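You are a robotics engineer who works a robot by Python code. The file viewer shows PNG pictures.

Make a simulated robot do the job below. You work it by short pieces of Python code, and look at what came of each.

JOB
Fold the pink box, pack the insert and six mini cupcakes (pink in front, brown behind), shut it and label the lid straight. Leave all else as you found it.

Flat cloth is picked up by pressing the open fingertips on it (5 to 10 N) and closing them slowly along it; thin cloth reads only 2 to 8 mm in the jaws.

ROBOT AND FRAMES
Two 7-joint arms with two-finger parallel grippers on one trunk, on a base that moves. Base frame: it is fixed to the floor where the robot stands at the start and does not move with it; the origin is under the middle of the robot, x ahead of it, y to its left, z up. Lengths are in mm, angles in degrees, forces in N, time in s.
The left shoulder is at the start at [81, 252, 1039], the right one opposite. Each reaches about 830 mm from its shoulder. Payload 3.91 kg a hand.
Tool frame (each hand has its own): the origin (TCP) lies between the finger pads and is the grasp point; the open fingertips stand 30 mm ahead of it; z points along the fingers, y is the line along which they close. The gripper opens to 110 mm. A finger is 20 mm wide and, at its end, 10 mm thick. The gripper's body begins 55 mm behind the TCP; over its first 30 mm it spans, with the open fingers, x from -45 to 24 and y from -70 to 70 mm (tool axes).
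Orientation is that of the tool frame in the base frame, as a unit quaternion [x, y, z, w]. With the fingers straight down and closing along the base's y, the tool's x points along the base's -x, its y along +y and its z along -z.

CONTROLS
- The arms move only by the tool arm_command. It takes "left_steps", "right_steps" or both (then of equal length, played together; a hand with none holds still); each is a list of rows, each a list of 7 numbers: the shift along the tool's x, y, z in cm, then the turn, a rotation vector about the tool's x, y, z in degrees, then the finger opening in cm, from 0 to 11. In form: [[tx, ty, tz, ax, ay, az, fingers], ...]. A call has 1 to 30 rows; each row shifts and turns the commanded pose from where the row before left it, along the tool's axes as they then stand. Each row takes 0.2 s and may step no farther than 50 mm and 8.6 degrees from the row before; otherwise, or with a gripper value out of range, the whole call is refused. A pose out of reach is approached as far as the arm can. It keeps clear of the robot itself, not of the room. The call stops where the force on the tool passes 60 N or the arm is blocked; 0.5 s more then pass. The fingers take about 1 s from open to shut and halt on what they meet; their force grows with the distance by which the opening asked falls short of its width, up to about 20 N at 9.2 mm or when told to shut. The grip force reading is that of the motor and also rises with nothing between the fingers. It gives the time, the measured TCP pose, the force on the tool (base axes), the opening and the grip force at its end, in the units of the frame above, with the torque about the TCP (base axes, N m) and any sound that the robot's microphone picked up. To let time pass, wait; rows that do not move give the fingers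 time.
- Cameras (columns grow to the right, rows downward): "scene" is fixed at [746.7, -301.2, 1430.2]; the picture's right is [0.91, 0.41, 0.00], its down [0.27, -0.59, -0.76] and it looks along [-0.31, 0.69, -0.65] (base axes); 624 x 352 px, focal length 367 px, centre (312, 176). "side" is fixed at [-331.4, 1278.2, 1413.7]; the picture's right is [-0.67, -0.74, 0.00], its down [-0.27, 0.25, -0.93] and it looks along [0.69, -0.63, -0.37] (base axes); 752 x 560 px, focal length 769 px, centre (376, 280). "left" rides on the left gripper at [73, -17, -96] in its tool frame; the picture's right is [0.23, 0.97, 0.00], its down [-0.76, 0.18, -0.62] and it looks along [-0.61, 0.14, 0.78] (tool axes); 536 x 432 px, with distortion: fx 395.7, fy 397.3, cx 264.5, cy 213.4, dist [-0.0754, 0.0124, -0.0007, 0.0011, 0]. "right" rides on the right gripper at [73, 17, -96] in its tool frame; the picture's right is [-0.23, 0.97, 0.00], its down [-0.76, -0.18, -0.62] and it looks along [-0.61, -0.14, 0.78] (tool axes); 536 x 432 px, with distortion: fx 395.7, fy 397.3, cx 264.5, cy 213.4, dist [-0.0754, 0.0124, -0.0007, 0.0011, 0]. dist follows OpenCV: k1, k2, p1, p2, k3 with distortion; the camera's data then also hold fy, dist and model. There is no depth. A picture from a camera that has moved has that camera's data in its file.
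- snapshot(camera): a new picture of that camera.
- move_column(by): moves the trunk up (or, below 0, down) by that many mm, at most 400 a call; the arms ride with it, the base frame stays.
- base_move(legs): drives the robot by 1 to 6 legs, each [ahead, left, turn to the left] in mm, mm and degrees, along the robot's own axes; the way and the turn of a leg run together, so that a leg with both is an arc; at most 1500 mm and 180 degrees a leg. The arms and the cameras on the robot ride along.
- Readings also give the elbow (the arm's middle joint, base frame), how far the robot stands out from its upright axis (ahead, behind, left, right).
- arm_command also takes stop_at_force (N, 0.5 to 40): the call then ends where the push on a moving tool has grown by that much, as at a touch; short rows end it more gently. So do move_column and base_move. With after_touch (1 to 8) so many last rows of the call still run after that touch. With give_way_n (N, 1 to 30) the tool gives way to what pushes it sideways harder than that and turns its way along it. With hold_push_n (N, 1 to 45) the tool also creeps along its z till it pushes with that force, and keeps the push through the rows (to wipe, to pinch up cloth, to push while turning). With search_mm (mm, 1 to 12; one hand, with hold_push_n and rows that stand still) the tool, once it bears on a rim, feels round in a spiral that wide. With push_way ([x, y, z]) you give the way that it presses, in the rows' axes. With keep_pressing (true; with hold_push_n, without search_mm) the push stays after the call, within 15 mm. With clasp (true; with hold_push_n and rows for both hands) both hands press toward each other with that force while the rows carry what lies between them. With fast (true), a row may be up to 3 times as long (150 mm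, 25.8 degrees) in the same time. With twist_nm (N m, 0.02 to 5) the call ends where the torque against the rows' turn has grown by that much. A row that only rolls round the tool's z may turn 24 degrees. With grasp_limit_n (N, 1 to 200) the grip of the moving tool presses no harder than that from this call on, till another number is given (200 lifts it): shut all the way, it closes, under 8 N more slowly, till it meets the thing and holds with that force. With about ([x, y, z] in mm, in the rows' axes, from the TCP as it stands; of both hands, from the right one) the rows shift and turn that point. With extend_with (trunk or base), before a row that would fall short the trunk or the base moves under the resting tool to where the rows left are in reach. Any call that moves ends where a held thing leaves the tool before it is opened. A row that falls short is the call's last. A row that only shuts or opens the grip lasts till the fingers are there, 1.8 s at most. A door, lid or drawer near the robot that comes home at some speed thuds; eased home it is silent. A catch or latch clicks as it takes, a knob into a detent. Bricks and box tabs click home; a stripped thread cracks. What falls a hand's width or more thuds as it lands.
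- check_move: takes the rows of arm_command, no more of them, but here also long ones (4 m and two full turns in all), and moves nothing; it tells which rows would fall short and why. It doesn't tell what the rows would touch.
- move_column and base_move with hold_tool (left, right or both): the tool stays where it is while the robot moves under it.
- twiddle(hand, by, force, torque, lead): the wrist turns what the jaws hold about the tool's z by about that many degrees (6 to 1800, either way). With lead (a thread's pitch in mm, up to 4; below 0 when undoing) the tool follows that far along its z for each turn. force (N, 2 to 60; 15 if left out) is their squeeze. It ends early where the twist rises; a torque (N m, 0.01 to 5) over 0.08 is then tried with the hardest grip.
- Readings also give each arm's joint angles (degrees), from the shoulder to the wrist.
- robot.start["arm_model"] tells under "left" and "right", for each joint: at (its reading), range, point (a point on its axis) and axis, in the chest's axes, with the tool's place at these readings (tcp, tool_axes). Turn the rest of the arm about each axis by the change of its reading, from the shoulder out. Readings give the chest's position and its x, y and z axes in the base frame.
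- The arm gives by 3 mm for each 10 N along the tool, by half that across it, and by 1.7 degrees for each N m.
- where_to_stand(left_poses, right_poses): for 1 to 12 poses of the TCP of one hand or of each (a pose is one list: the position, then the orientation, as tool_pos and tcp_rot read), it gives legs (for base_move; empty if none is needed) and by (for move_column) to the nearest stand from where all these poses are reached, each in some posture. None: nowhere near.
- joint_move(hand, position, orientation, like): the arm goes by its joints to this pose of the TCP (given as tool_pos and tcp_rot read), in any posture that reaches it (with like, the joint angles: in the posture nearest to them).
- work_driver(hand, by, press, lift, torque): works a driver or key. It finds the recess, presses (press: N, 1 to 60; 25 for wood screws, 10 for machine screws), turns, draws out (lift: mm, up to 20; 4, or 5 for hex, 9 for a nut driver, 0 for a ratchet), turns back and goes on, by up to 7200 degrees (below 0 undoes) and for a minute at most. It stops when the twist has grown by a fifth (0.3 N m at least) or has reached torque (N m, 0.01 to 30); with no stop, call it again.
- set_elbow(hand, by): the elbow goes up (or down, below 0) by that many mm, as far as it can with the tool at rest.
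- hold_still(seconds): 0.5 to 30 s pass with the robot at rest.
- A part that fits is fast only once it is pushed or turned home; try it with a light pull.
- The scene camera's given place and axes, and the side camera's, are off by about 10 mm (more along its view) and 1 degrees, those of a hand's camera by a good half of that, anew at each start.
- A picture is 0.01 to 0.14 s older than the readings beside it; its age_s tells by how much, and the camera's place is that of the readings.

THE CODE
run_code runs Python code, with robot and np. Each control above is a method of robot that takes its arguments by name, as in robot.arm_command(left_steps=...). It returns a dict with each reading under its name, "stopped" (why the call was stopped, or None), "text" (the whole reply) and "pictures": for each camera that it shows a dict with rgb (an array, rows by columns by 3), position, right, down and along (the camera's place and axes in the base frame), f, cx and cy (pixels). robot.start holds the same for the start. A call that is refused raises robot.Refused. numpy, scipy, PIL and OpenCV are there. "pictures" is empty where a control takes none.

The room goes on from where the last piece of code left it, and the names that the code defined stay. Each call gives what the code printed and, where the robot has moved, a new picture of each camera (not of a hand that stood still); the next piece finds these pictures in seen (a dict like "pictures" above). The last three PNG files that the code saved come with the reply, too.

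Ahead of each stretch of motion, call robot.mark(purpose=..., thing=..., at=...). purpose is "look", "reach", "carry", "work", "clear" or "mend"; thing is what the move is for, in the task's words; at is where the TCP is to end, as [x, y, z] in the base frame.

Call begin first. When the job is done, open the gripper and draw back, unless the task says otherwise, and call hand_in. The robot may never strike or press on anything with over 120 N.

Request:
begin()

```text
The code runs in /workdir/runs/start0.
time: 0.0
left_tool_pos: [363.5, 341.0, 1009.8]
left_tcp_rot: [0.0, 1.0, 0.0, 0.0]
left_wrist_force: [0.2, -0.2, 0.8]
left_ft_torque: [-0.01, 0.05, 0.01]
left_gripper_width: 110.1
left_gripper_force: 0.0
left_joint angles: [28.8, 120.6, 22.9, 127.4, 124.2, -84.0, 43.2]
left_elbow: [123.4, 533.3, 1216.7]
right_tool_pos: [363.6, -30.2, 988.9]
right_tcp_rot: [0.001, 1.0, 0.002, 0.0]
right_wrist_force: [0.6, -0.1, 0.4]
right_ft_torque: [0.0, 0.01, 0.02]
right_gripper_width: 110.2
right_gripper_force: 0.1
right_joint angles: [132.1, 17.6, -72.2, 117.0, -73.2, 103.9, -77.1]
right_elbow: [401.3, -324.6, 1099.4]
trunk travel left (down, up): [-300.0, 214.0]
robot x, y, heading: [-0.1, -3.5, 0.3]
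stands out: [468.0, 316.0, 613.0, 391.0]
chest position: [64.1, -0.0, 1050.1]
chest axes: [[0.8328, 0.0, -0.5536], [0.0, 1.0, 0.0], [0.5536, 0.0, 0.8328]]
at 0 s; pictures: scene, right, left, side
```

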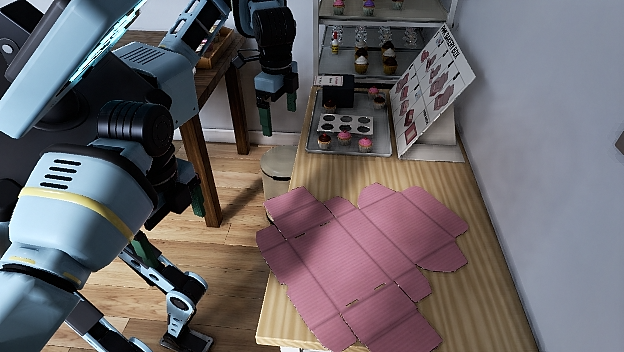

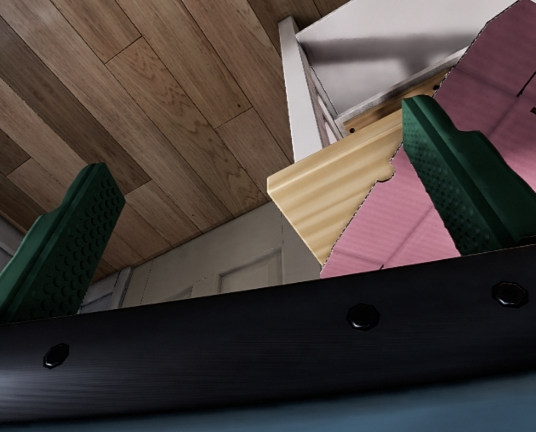

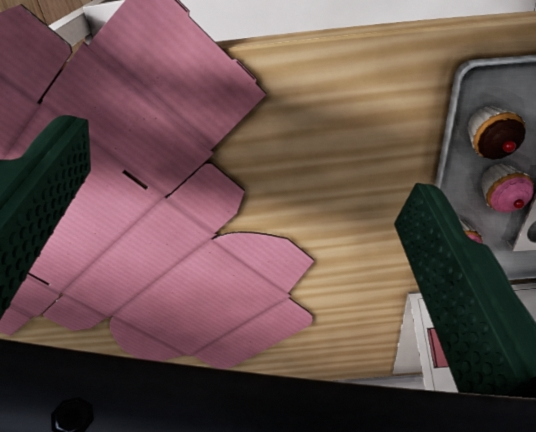

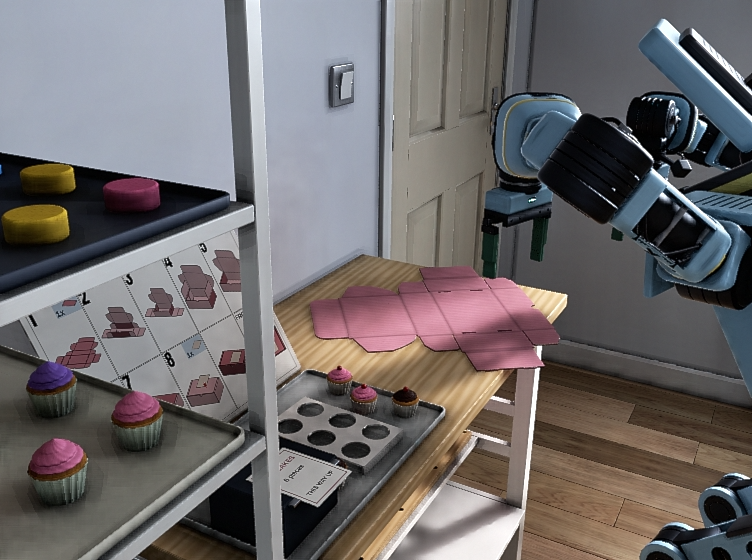

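```python
import numpy as np, cv2
from PIL import Image
print(robot.start.keys())
P=robot.start['pictures']
for k,v in P.items():
    print(k,{a:(b if a!='rgb' else b.shape) for a,b in v.items()})
def up(rgb,name,box=None,s=3):
    im=Image.fromarray(rgb)
    if box: im=im.crop(box)
    im=im.resize((int(im.width*s),int(im.height*s)),Image.LANCZOS); im.save(name)
up(P['scene']['rgb'],'a.png',(240,160,500,352),5)
up(P['scene']['rgb'],'b.png',(290,0,490,180),6)
up(P['side']['rgb'],'c.png',(0,220,460,560),3)
print(robot.start['arm_model'])
```

```text
dict_keys(['stopped', 'text', 'time', 'left_tool_pos', 'left_tcp_rot', 'left_wrist_force', 'left_ft_torque', 'left_gripper_width', 'left_gripper_force', 'left_joint angles', 'left_elbow', 'right_tool_pos', 'right_tcp_rot', 'right_wrist_force', 'right_ft_torque', 'right_gripper_width', 'right_gripper_force', 'right_joint angles', 'right_elbow', 'trunk travel left (down, up)', 'robot x, y, heading', 'stands out', 'chest position', 'chest axes', 'pictures', 'arm_model'])
scene {'position': array([ 746.7, -301.2, 1430.2]), 'right': array([0.9111, 0.4121, 0.    ]), 'down': array([ 0.268 , -0.5924, -0.7598]), 'along': array([-0.3131,  0.6923, -0.6502]), 'f': 366.8, 'cx': 312.0, 'cy': 176.0, 'age_s': 0.044, 'rgb': (352, 624, 3)}
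right {'position': array([ 291. ,  -13. , 1085.7]), 'right': array([0.2276, 0.9738, 0.0031]), 'down': array([ 0.7613, -0.1799,  0.623 ]), 'along': array([ 0.6072, -0.1394, -0.7822]), 'f': 395.7, 'cx': 264.5, 'cy': 213.4, 'fy': 397.3, 'dist': array([-0.0754,  0.0124, -0.0007,  0.0011,  0.    ]), 'model': 'radial', 'age_s': 0.052, 'rgb': (432, 536, 3)}
left {'position': array([ 292.9,  324.5, 1105.2]), 'right': array([-2.272e-01,  9.738e-01,  4.000e-04]), 'down': array([0.7619, 0.1775, 0.6229]), 'along': array([ 0.6065,  0.1417, -0.7823]), 'f': 395.7, 'cx': 264.5, 'cy': 213.4, 'fy': 397.3, 'dist': array([-0.0754,  0.0124, -0.0007,  0.0011,  0.    ]), 'model': 'radial', 'age_s': 0.032, 'rgb': (432, 536, 3)}
side {'position': array([-331.4, 1278.2, 1413.7]), 'right': array([-0.6749, -0.7379,  0.    ]), 'down': array([-0.2721,  0.2489, -0.9295]), 'along': array([ 0.6859, -0.6274, -0.3688]), 'f': 769.3, 'cx': 376.0, 'cy': 280.0, 'age_s': 0.041, 'rgb': (560, 752, 3)}
{'left': {'at': [28.78, 120.63, 22.9, 127.42, 124.19, -83.96, 43.18], 'range': [[-66.0, 170.0], [-23.0, 147.0], [-147.0, 147.0], [2.0, 144.0], [-164.0, 164.0], [-115.0, 115.0], [-172.0, 172.0]], 'point': [[20.0, 182.0, 0.0], [20.0, 252.0, 0.0], [-4.5, 337.9, 44.6], [-42.3, 532.4, 170.7], [28.8, 482.4, 225.6], [167.1, 340.3, 291.2], [197.6, 340.3, 245.4]], 'axis': [[0.0, -1.0, 0.0], [0.8764, 0.0, 0.4815], [0.2453, -0.8605, -0.4465], [0.7227, 0.4693, -0.5074], [-0.6622, 0.6804, -0.314], [-0.5698, -0.7293, -0.3787], [-0.5537, 0.0001, 0.8327]], 'slides': [False, False, False, False, False, False, False], 'tcp': [272.3, 340.3, 133.0], 'tool_axes': [[-0.8327, -0.0002, -0.5537], [-0.0001, 1.0, -0.0002], [0.5537, -0.0001, -0.8327]]}, 'right': {'at': [132.12, 17.55, -72.17, 116.98, -73.15, 103.95, -77.13], 'range': [[-66.0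, 170.0], [-23.0, 147.0], [-147.0, 147.0], [2.0, 144.0], [-164.0, 164.0], [-115.0, 115.0], [-172.0, 172.0]], 'point': [[20.0, -182.0, 0.0], [20.0, -252.0, 0.0], [90.6, -282.1, 63.8], [255.6, -325.1, 225.4], [243.7, -227.9, 256.4], [178.1, -30.3, 274.0], [208.6, -30.2, 228.2]], 'axis': [[0.0, -1.0, 0.0], [0.6706, 0.0, -0.7418], [0.7073, -0.3016, 0.6394], [-0.7069, -0.292, 0.6442], [-0.3142, 0.9457, 0.0839], [-0.8114, -0.2216, -0.5409], [0.5541, 0.003, -0.8324]], 'slides': [False, False, False, False, False, False, False], 'tcp': [283.4, -29.8, 115.8], 'tool_axes': [[-0.8325, 0.0012, -0.5541], [-0.0007, 1.0, 0.0032], [0.5541, 0.003, -0.8324]]}}
at 0 s; pictures: a.png, b.png, c.png
```

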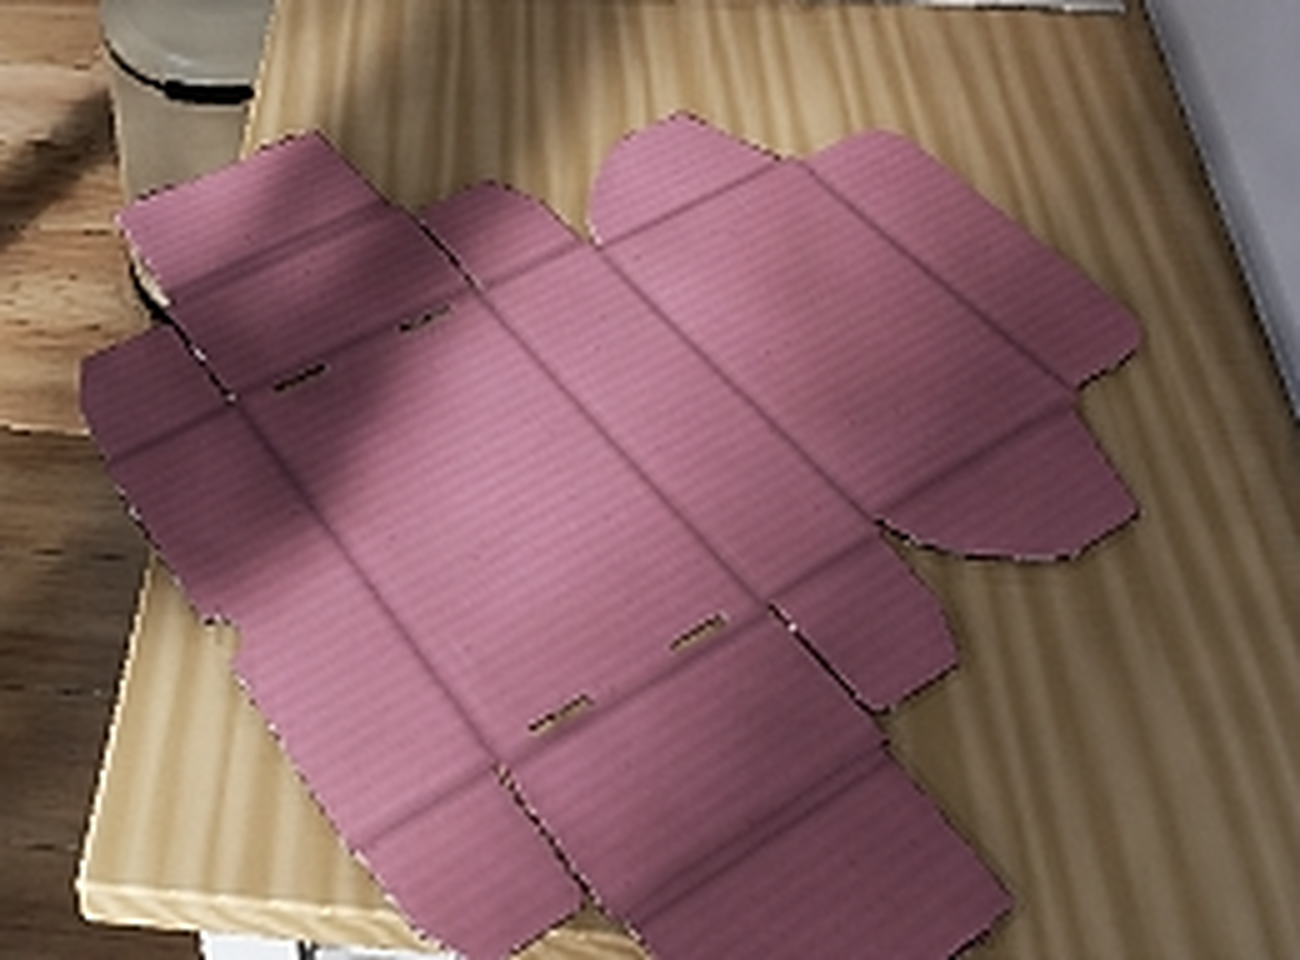

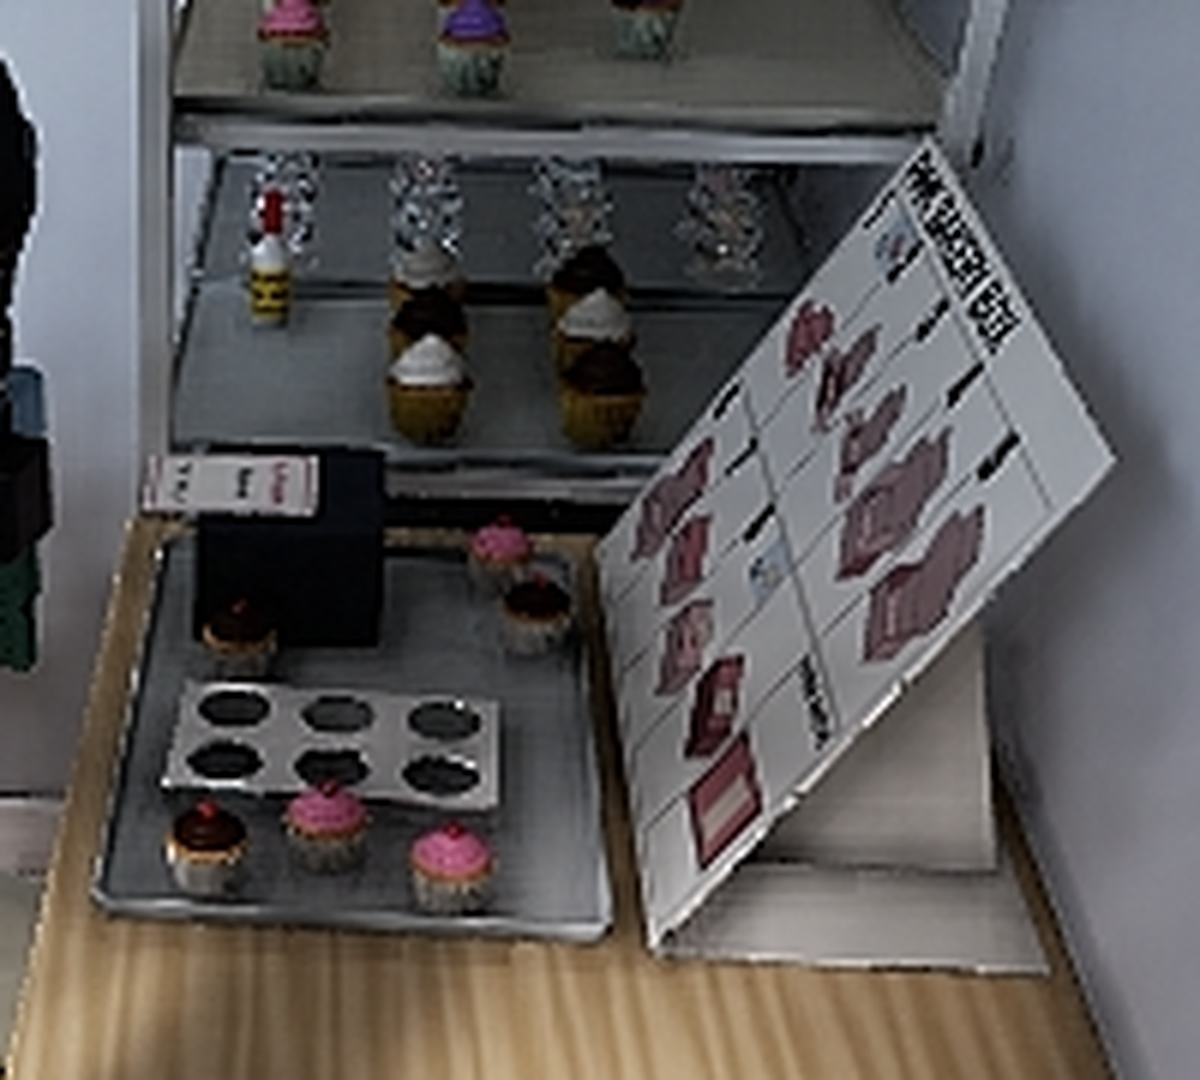

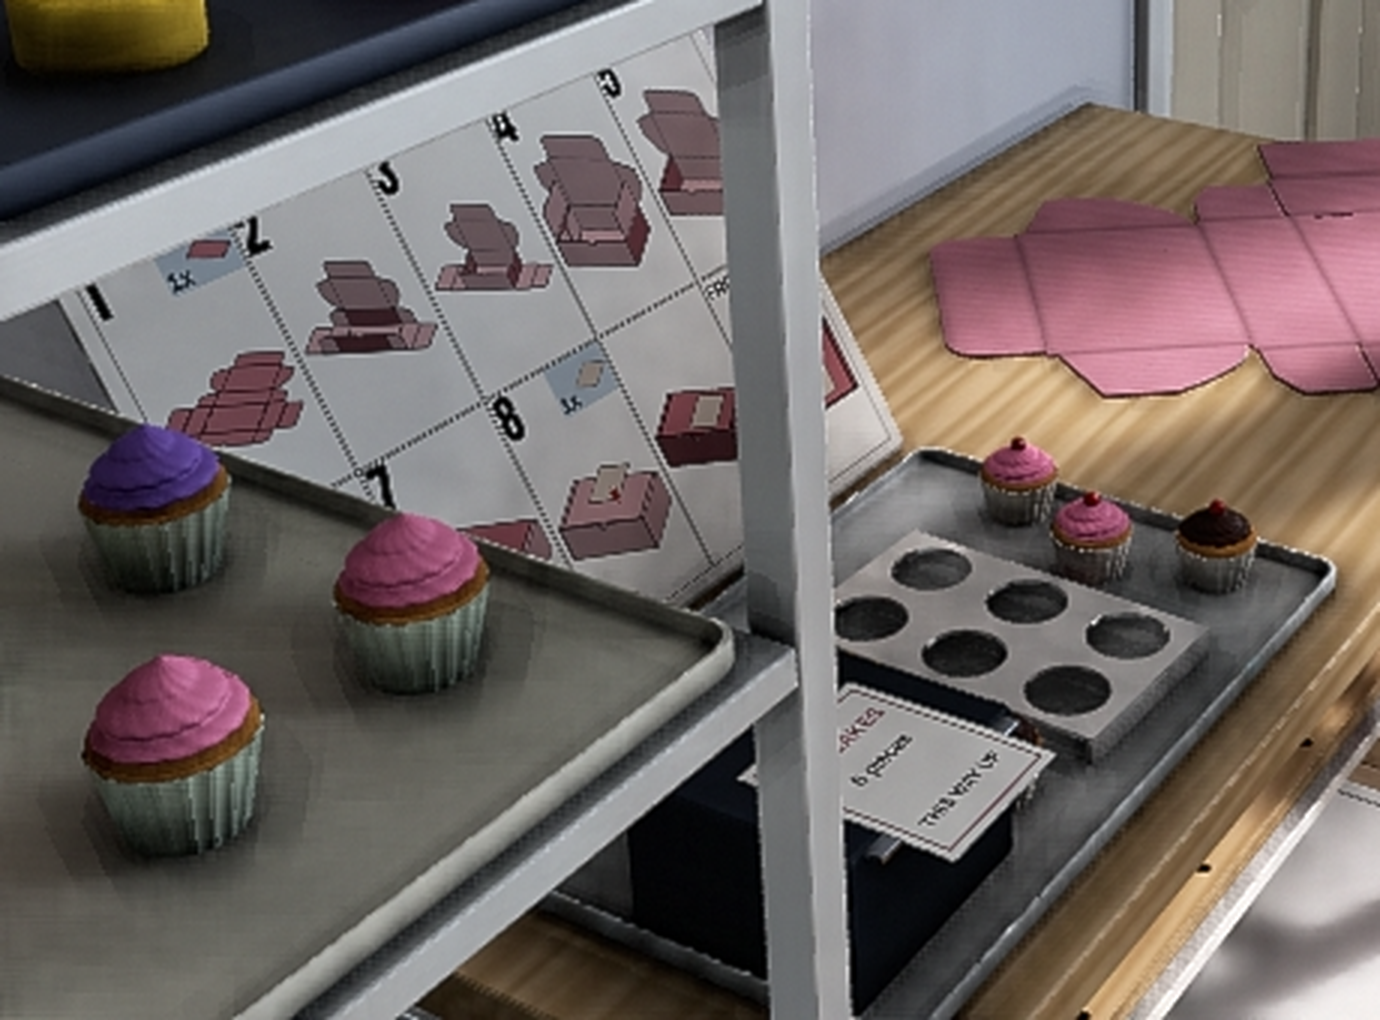

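```python
up(P['side']['rgb'],'a.png',(20,225,310,430),5)
up(P['side']['rgb'],'b.png',(295,245,580,385),5)
up(P['left']['rgb'],'c.png',None,2.6)
```

```text
at 0 s; pictures: a.png, b.png, c.png
```

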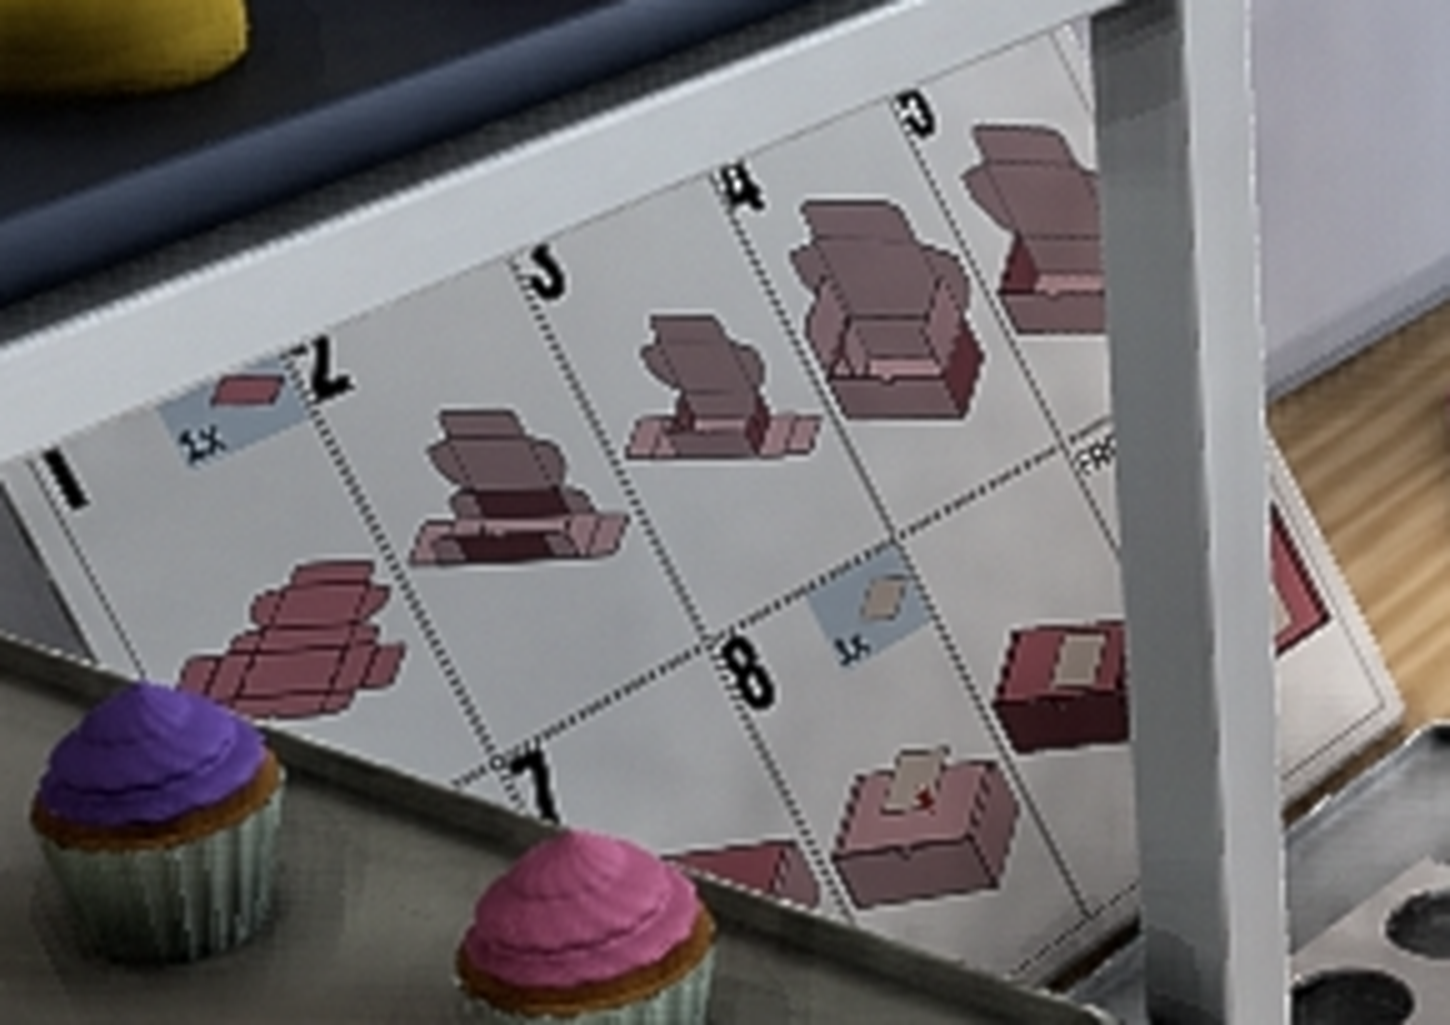

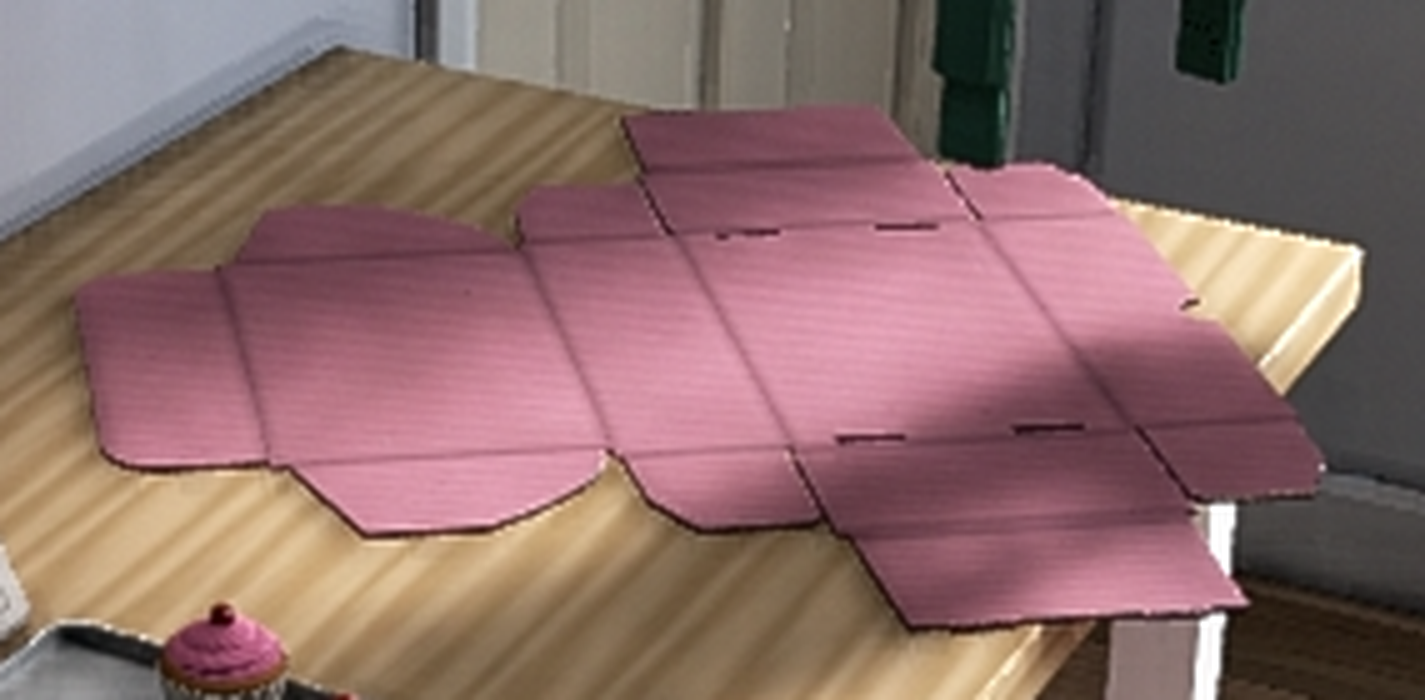

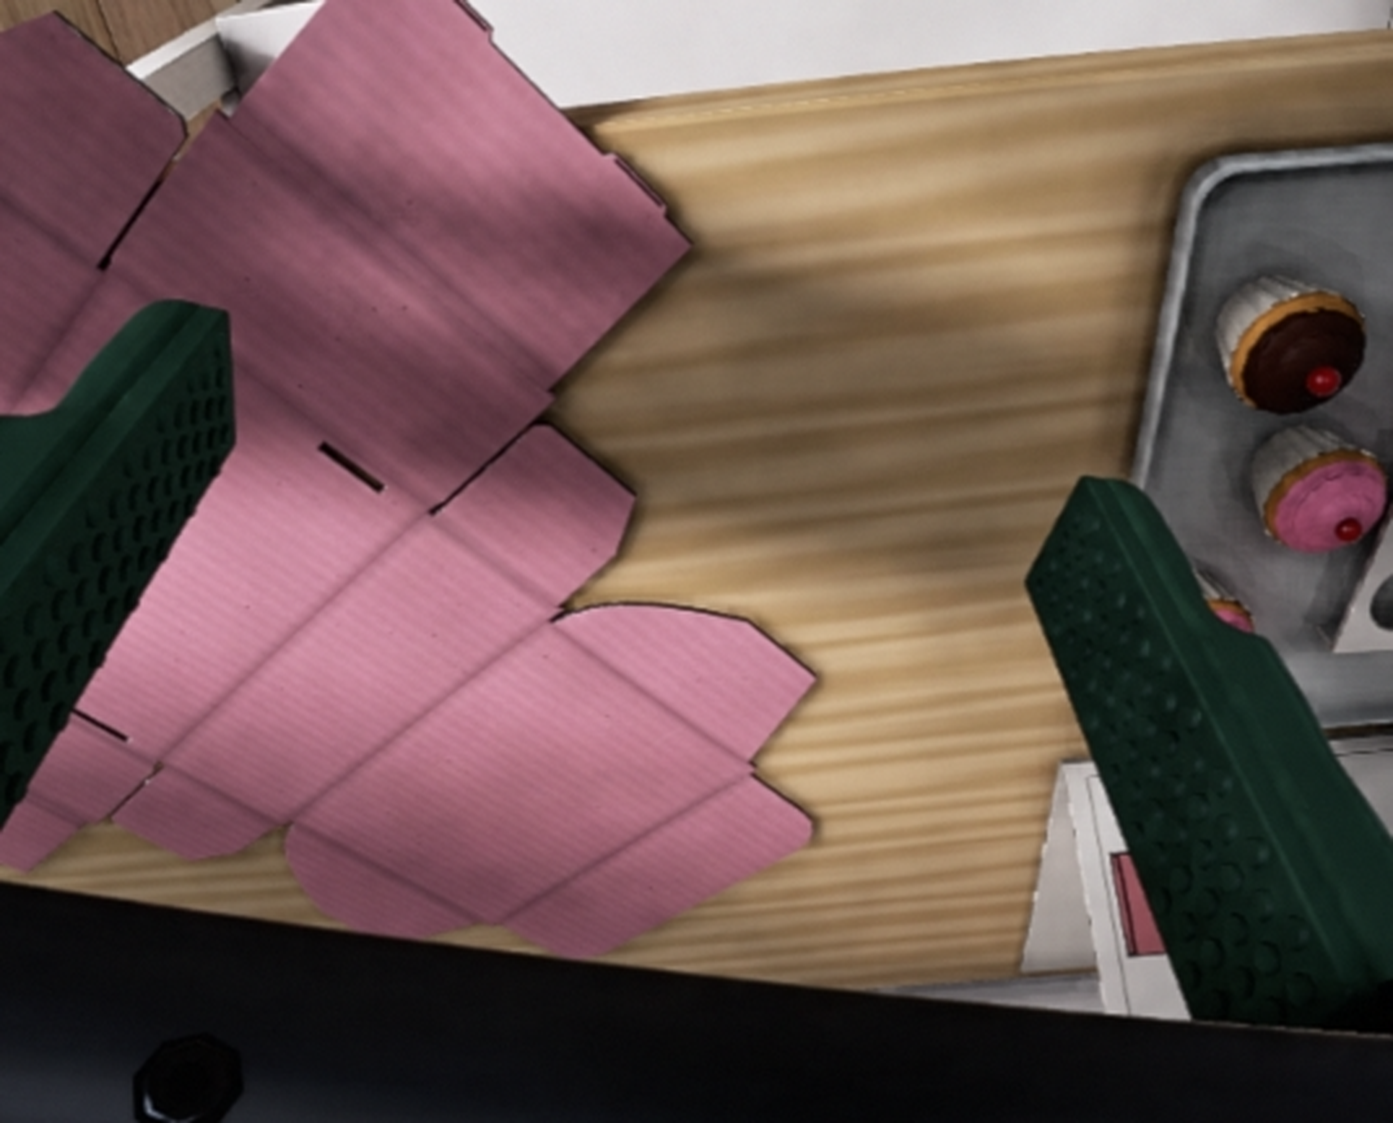

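```python
from scipy.spatial.transform import Rotation as Ro
from scipy.optimize import least_squares
np.set_printoptions(precision=1,suppress=True,linewidth=160)
def camR(c):
    M=np.array([c['right'],c['down'],c['along']]).T
    u,s,vt=np.linalg.svd(M); return u@vt
def Kof(c): return np.array([[c['f'],0,c['cx']],[0,c.get('fy',c['f']),c['cy']],[0,0,1.]])
def ray0(c,uv):
    p=cv2.undistortPoints(np.array([[uv]],float),Kof(c),np.array(c.get('dist',np.zeros(5)),float))[0,0]
    d=camR(c)@np.array([p[0],p[1],1]); return np.array(c['position'],float),d/np.linalg.norm(d)
def proj0(c,X,R=None,t=None):
    R=camR(c) if R is None else R; t=np.array(c['position'],float) if t is None else t
    X=np.atleast_2d(np.array(X,float)); Y=(X-t)@R
    x=Y[:,0]/Y[:,2]; y=Y[:,1]/Y[:,2]
    if 'dist' in c:
        k1,k2,p1,p2,k3=c['dist']; r2=x*x+y*y; k=1+k1*r2+k2*r2*r2
        x,y=x*k+2*p1*x*y+p2*(r2+2*x*x), y*k+p1*(r2+2*y*y)+2*p2*x*y
    return np.stack([c['f']*x+c['cx'],c.get('fy',c['f'])*y+c['cy']],1)
def tri(rs):
    A=np.zeros((3,3));b=np.zeros(3)
    for o,d in rs:
        M=np.eye(3)-np.outer(d,d);A+=M;b+=M@o
    X=np.linalg.solve(A,b); return X,[np.linalg.norm(np.cross(X-o,d)) for o,d in rs]
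sc=dict(A=(480,289),B=(233,400),C=(768,603),D=(501,768),E=(598,246),F=(878,524),G=(686,113),H=(316,130),T=(80,882))
sd=dict(A=(793,448),B=(1138,428),C=(672,234),D=(982,219),E=(608,451),F=(520,246),G=(366,536),H=(908,627),T=(1362,250))
lf=dict(A=(433,513),B=(104,266),C=(160,767),E=(553,620),F=(287,824),G=(817,679),H=(692,244))
obs0={'scene':{k:(240+v[0]/5,160+v[1]/5) for k,v in sc.items()},'side':{k:(295+v[0]/5,245+v[1]/5) for k,v in sd.items()},'left':{k:(v[0]/2.6-.5,v[1]/2.6-.5) for k,v in lf.items()},'right':{'T':(268,178)}}
for k in sc:
    X,e=tri([ray0(P[c],obs0[c][k]) for c in obs0 if k in obs0[c]]); print(k,X,np.array(e))
up(P['right']['rgb'],'c.png',None,2.6)
```

```text
A [547.7 277.8 776.7] [1.3 3.  2.7]
B [470.1 163.2 777.4] [3.3 2.  2.5]
C [722.7 159.9 782.4] [1.8 3.9 5.4]
D [645.4  47.1 778.1] [2.4 2.4]
E [591.7 331.6 776.9] [2.8 1.7 4. ]
F [755.3 219.2 781.6] [2.9 2.4 5. ]
G [600.4 449.4 776.8] [5.2 3.5 6.5]
H [423.1 353.2 773.7] [2.8 2.9 3.2]
T [512.9 -54.6 766. ] [ 8.1  8.6 13.2]
at 0 s; pictures: c.png
```

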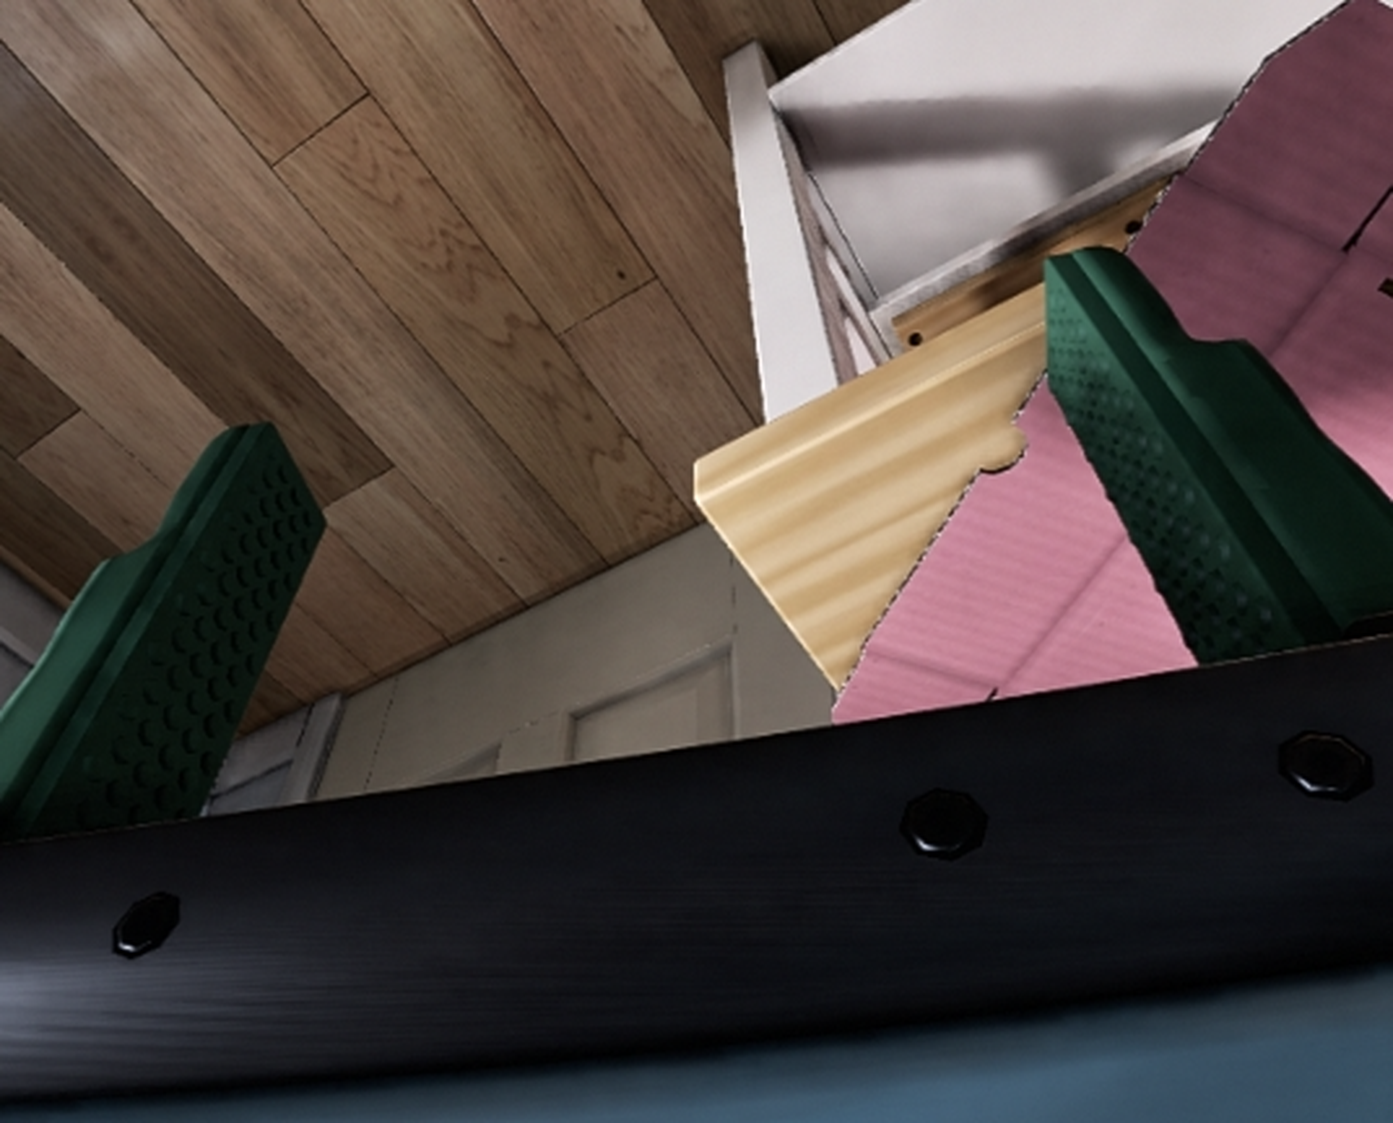

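```python
obs0['right']={'T':(697/2.6-.5,499/2.6-.5),'B':(1346/2.6-.5,249/2.6-.5),'D':(997/2.6-.5,688/2.6-.5)}
cams=['scene','side','left','right']; keys=list(sc)
X0={k:tri([ray0(P[c],obs0[c][k]) for c in obs0 if k in obs0[c]])[0] for k in keys}
def unpack(p):
    C={c:(Ro.from_rotvec(np.radians(p[6*i:6*i+3])).as_matrix()@camR(P[c]),np.array(P[c]['position'])+p[6*i+3:6*i+6]) for i,c in enumerate(cams)}
    z=p[24]; X={k:np.array([p[25+2*i],p[26+2*i],z-(2 if k=='T' else 0)]) for i,k in enumerate(keys)}
    return C,X
def res(p):
    C,X=unpack(p); r=[]
    for i,c in enumerate(cams):
        s=(0.7,7) if i<2 else (0.4,3.5)
        r+=list(p[6*i:6*i+3]/s[0])+list(p[6*i+3:6*i+6]/s[1])
        for k,uv in obs0[c].items(): r+=list((proj0(P[c],X[k],*C[c])[0]-uv)/0.6)
    return np.array(r)
p0=np.r_[np.zeros(24),777,np.concatenate([X0[k][:2] for k in keys])]
s=least_squares(res,p0); C0,X=unpack(s.x); print(s.x[:25].round(2),s.cost, np.sqrt(np.linalg.inv(s.jac.T@s.jac)[24,24]))
for k in X: print(k,X[k])
ctr=(X['A']+X['B']+X['C']+X['D'])/4
u=(X['C']+X['D']-X['A']-X['B']); u/=np.linalg.norm(u); v=np.cross([0,0,1],u)
print(ctr,np.degrees(np.arctan2(u[1],u[0])))
for k in X: print(k,(X[k]-ctr)@u,(X[k]-ctr)@v)
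def ortho(c,Rt,o,u,v,ur,vr,s,name=None,grid=20):
    U,V=np.meshgrid(np.arange(ur[0],ur[1],1/s),np.arange(vr[1],vr[0],-1/s))
    W=o+U.reshape(-1,1)*u+V.reshape(-1,1)*v
    uv=proj0(c,W,*Rt).reshape(U.shape+(2,)).astype(np.float32)
    if 'dist' not in c: uv-=0.5
    im=cv2.remap(c['rgb'],uv[...,0],uv[...,1],cv2.INTER_CUBIC)
    if grid:
        ov=im.copy()
        for a in range(int(np.ceil(ur[0]/grid))*grid,int(ur[1]),grid):
            x=int((a-ur[0])*s); cv2.line(ov,(x,0),(x,im.shape[0]),(0,255,255),1)
        for a in range(int(np.ceil(vr[0]/grid))*grid,int(vr[1]),grid):
            y=int((vr[1]-a)*s); cv2.line(ov,(0,y),(im.shape[1],y),(0,255,255),1)
        im=cv2.addWeighted(im,.8,ov,.2,0)
        for a in range(int(np.ceil(ur[0]/grid/2))*grid*2,int(ur[1]),grid*2): cv2.putText(im,str(a),(int((a-ur[0])*s)-10,12),0,.4,(255,255,0),1)
        for a in range(int(np.ceil(vr[0]/grid/2))*grid*2,int(vr[1]),grid*2): cv2.putText(im,str(a),(0,int((vr[1]-a)*s)+4),0,.4,(255,255,0),1)
    if name: Image.fromarray(im).save(name)
    return im
for c,n in zip(['scene','side','left'],'abc'): ortho(P[c],C0[c],ctr,u,v,(-280,280),(-170,370),2.2,n+'.png')
```

```text
[  0.4   0.5   0.1  -5.5  -6.4   7.2  -0.4   0.5   0.1  -1.5  -2.1   2.6   0.3   0.6  -0.4   0.5  -0.7  -5.8   0.   -0.4   0.4   1.3   2.8   3.3 783.7] 12.903403306761843 3.171281055904146
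A [534.  281.2 783.7]
B [458.1 167.7 783.7]
C [709.8 163.5 783.7]
D [633.9  49.8 783.7]
E [577.8 333.5 783.7]
F [741.5 222.3 783.7]
G [586.9 449.2 783.7]
H [411.6 354.  783.7]
T [509.3 -54.5 781.7]
[584.  165.5 783.7] -33.82412937603878
A -105.85255096978798 68.30599358426517
B -105.75521111089506 -68.30599358426522
C 105.71884109716784 68.34335741003248
D 105.88892098351523 -68.34335741003244
E -98.62160409064853 136.1678262915527
F 99.29085719359165 134.87038583993873
G -155.41518481338503 237.28770776357618
H -248.16583351912215 60.63153467552483
T 60.451778764617735 -224.30572462327726
at 0 s; pictures: a.png, b.png, c.png
```

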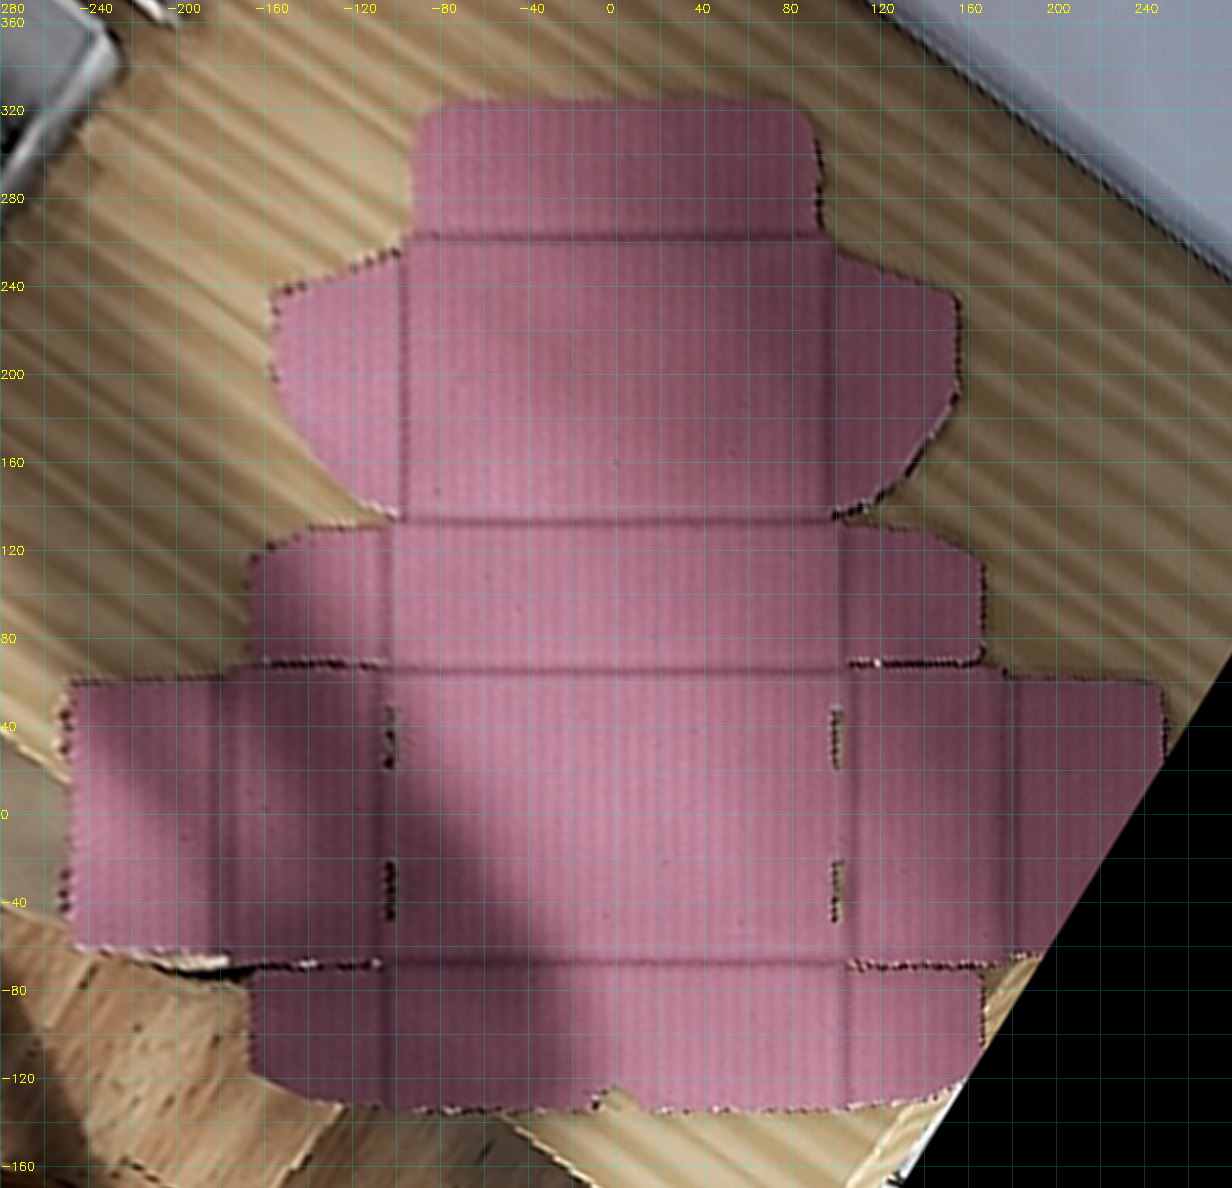

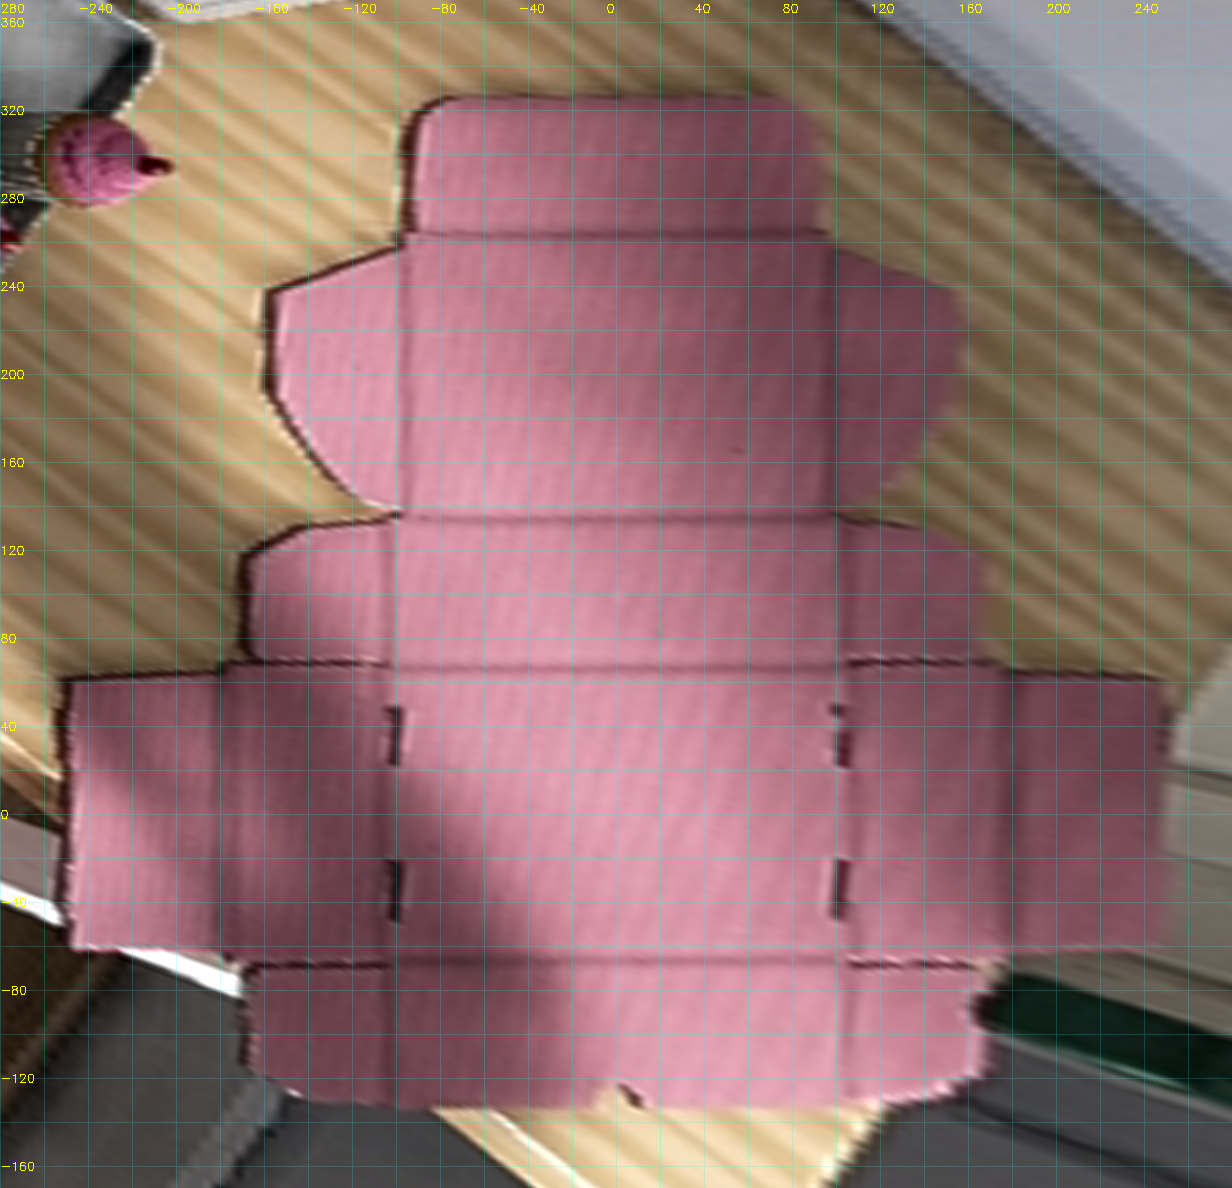

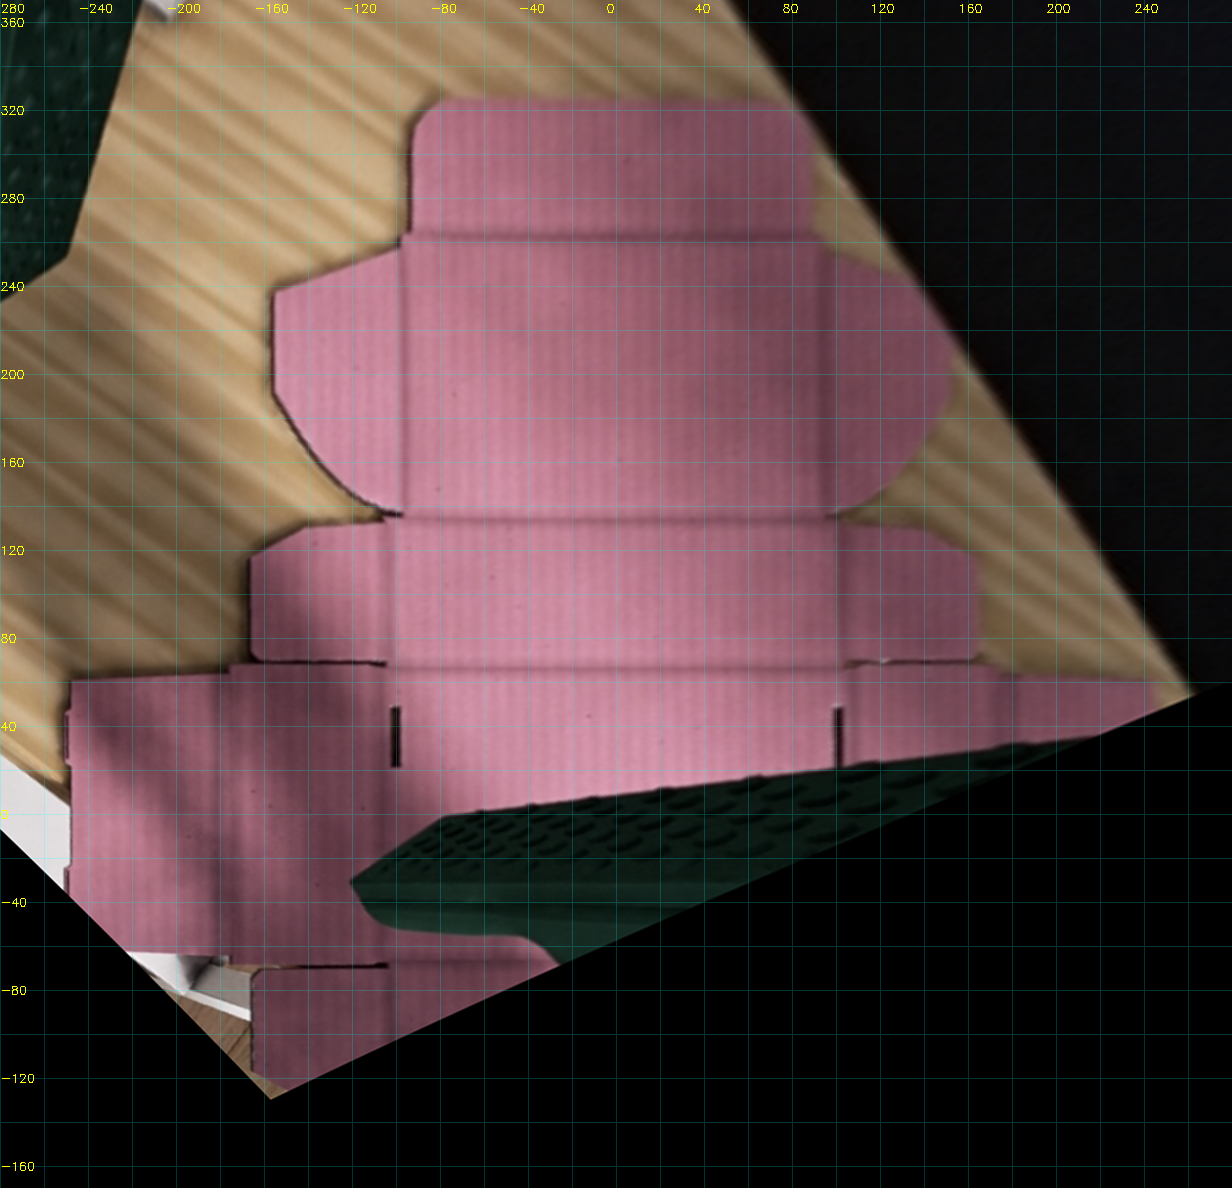

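```python
ex,ey,ez=np.eye(3)
for c,n in zip(['scene','side'],'ab'): ortho(P[c],C0[c],np.array([0,0,781.]),ex,ey,(0,1100),(-250,1100),1.0,n+'.png',grid=50)
up(P['scene']['rgb'],'c.png',None,2.4)
```

```text
at 0 s; pictures: a.png, b.png, c.png
```

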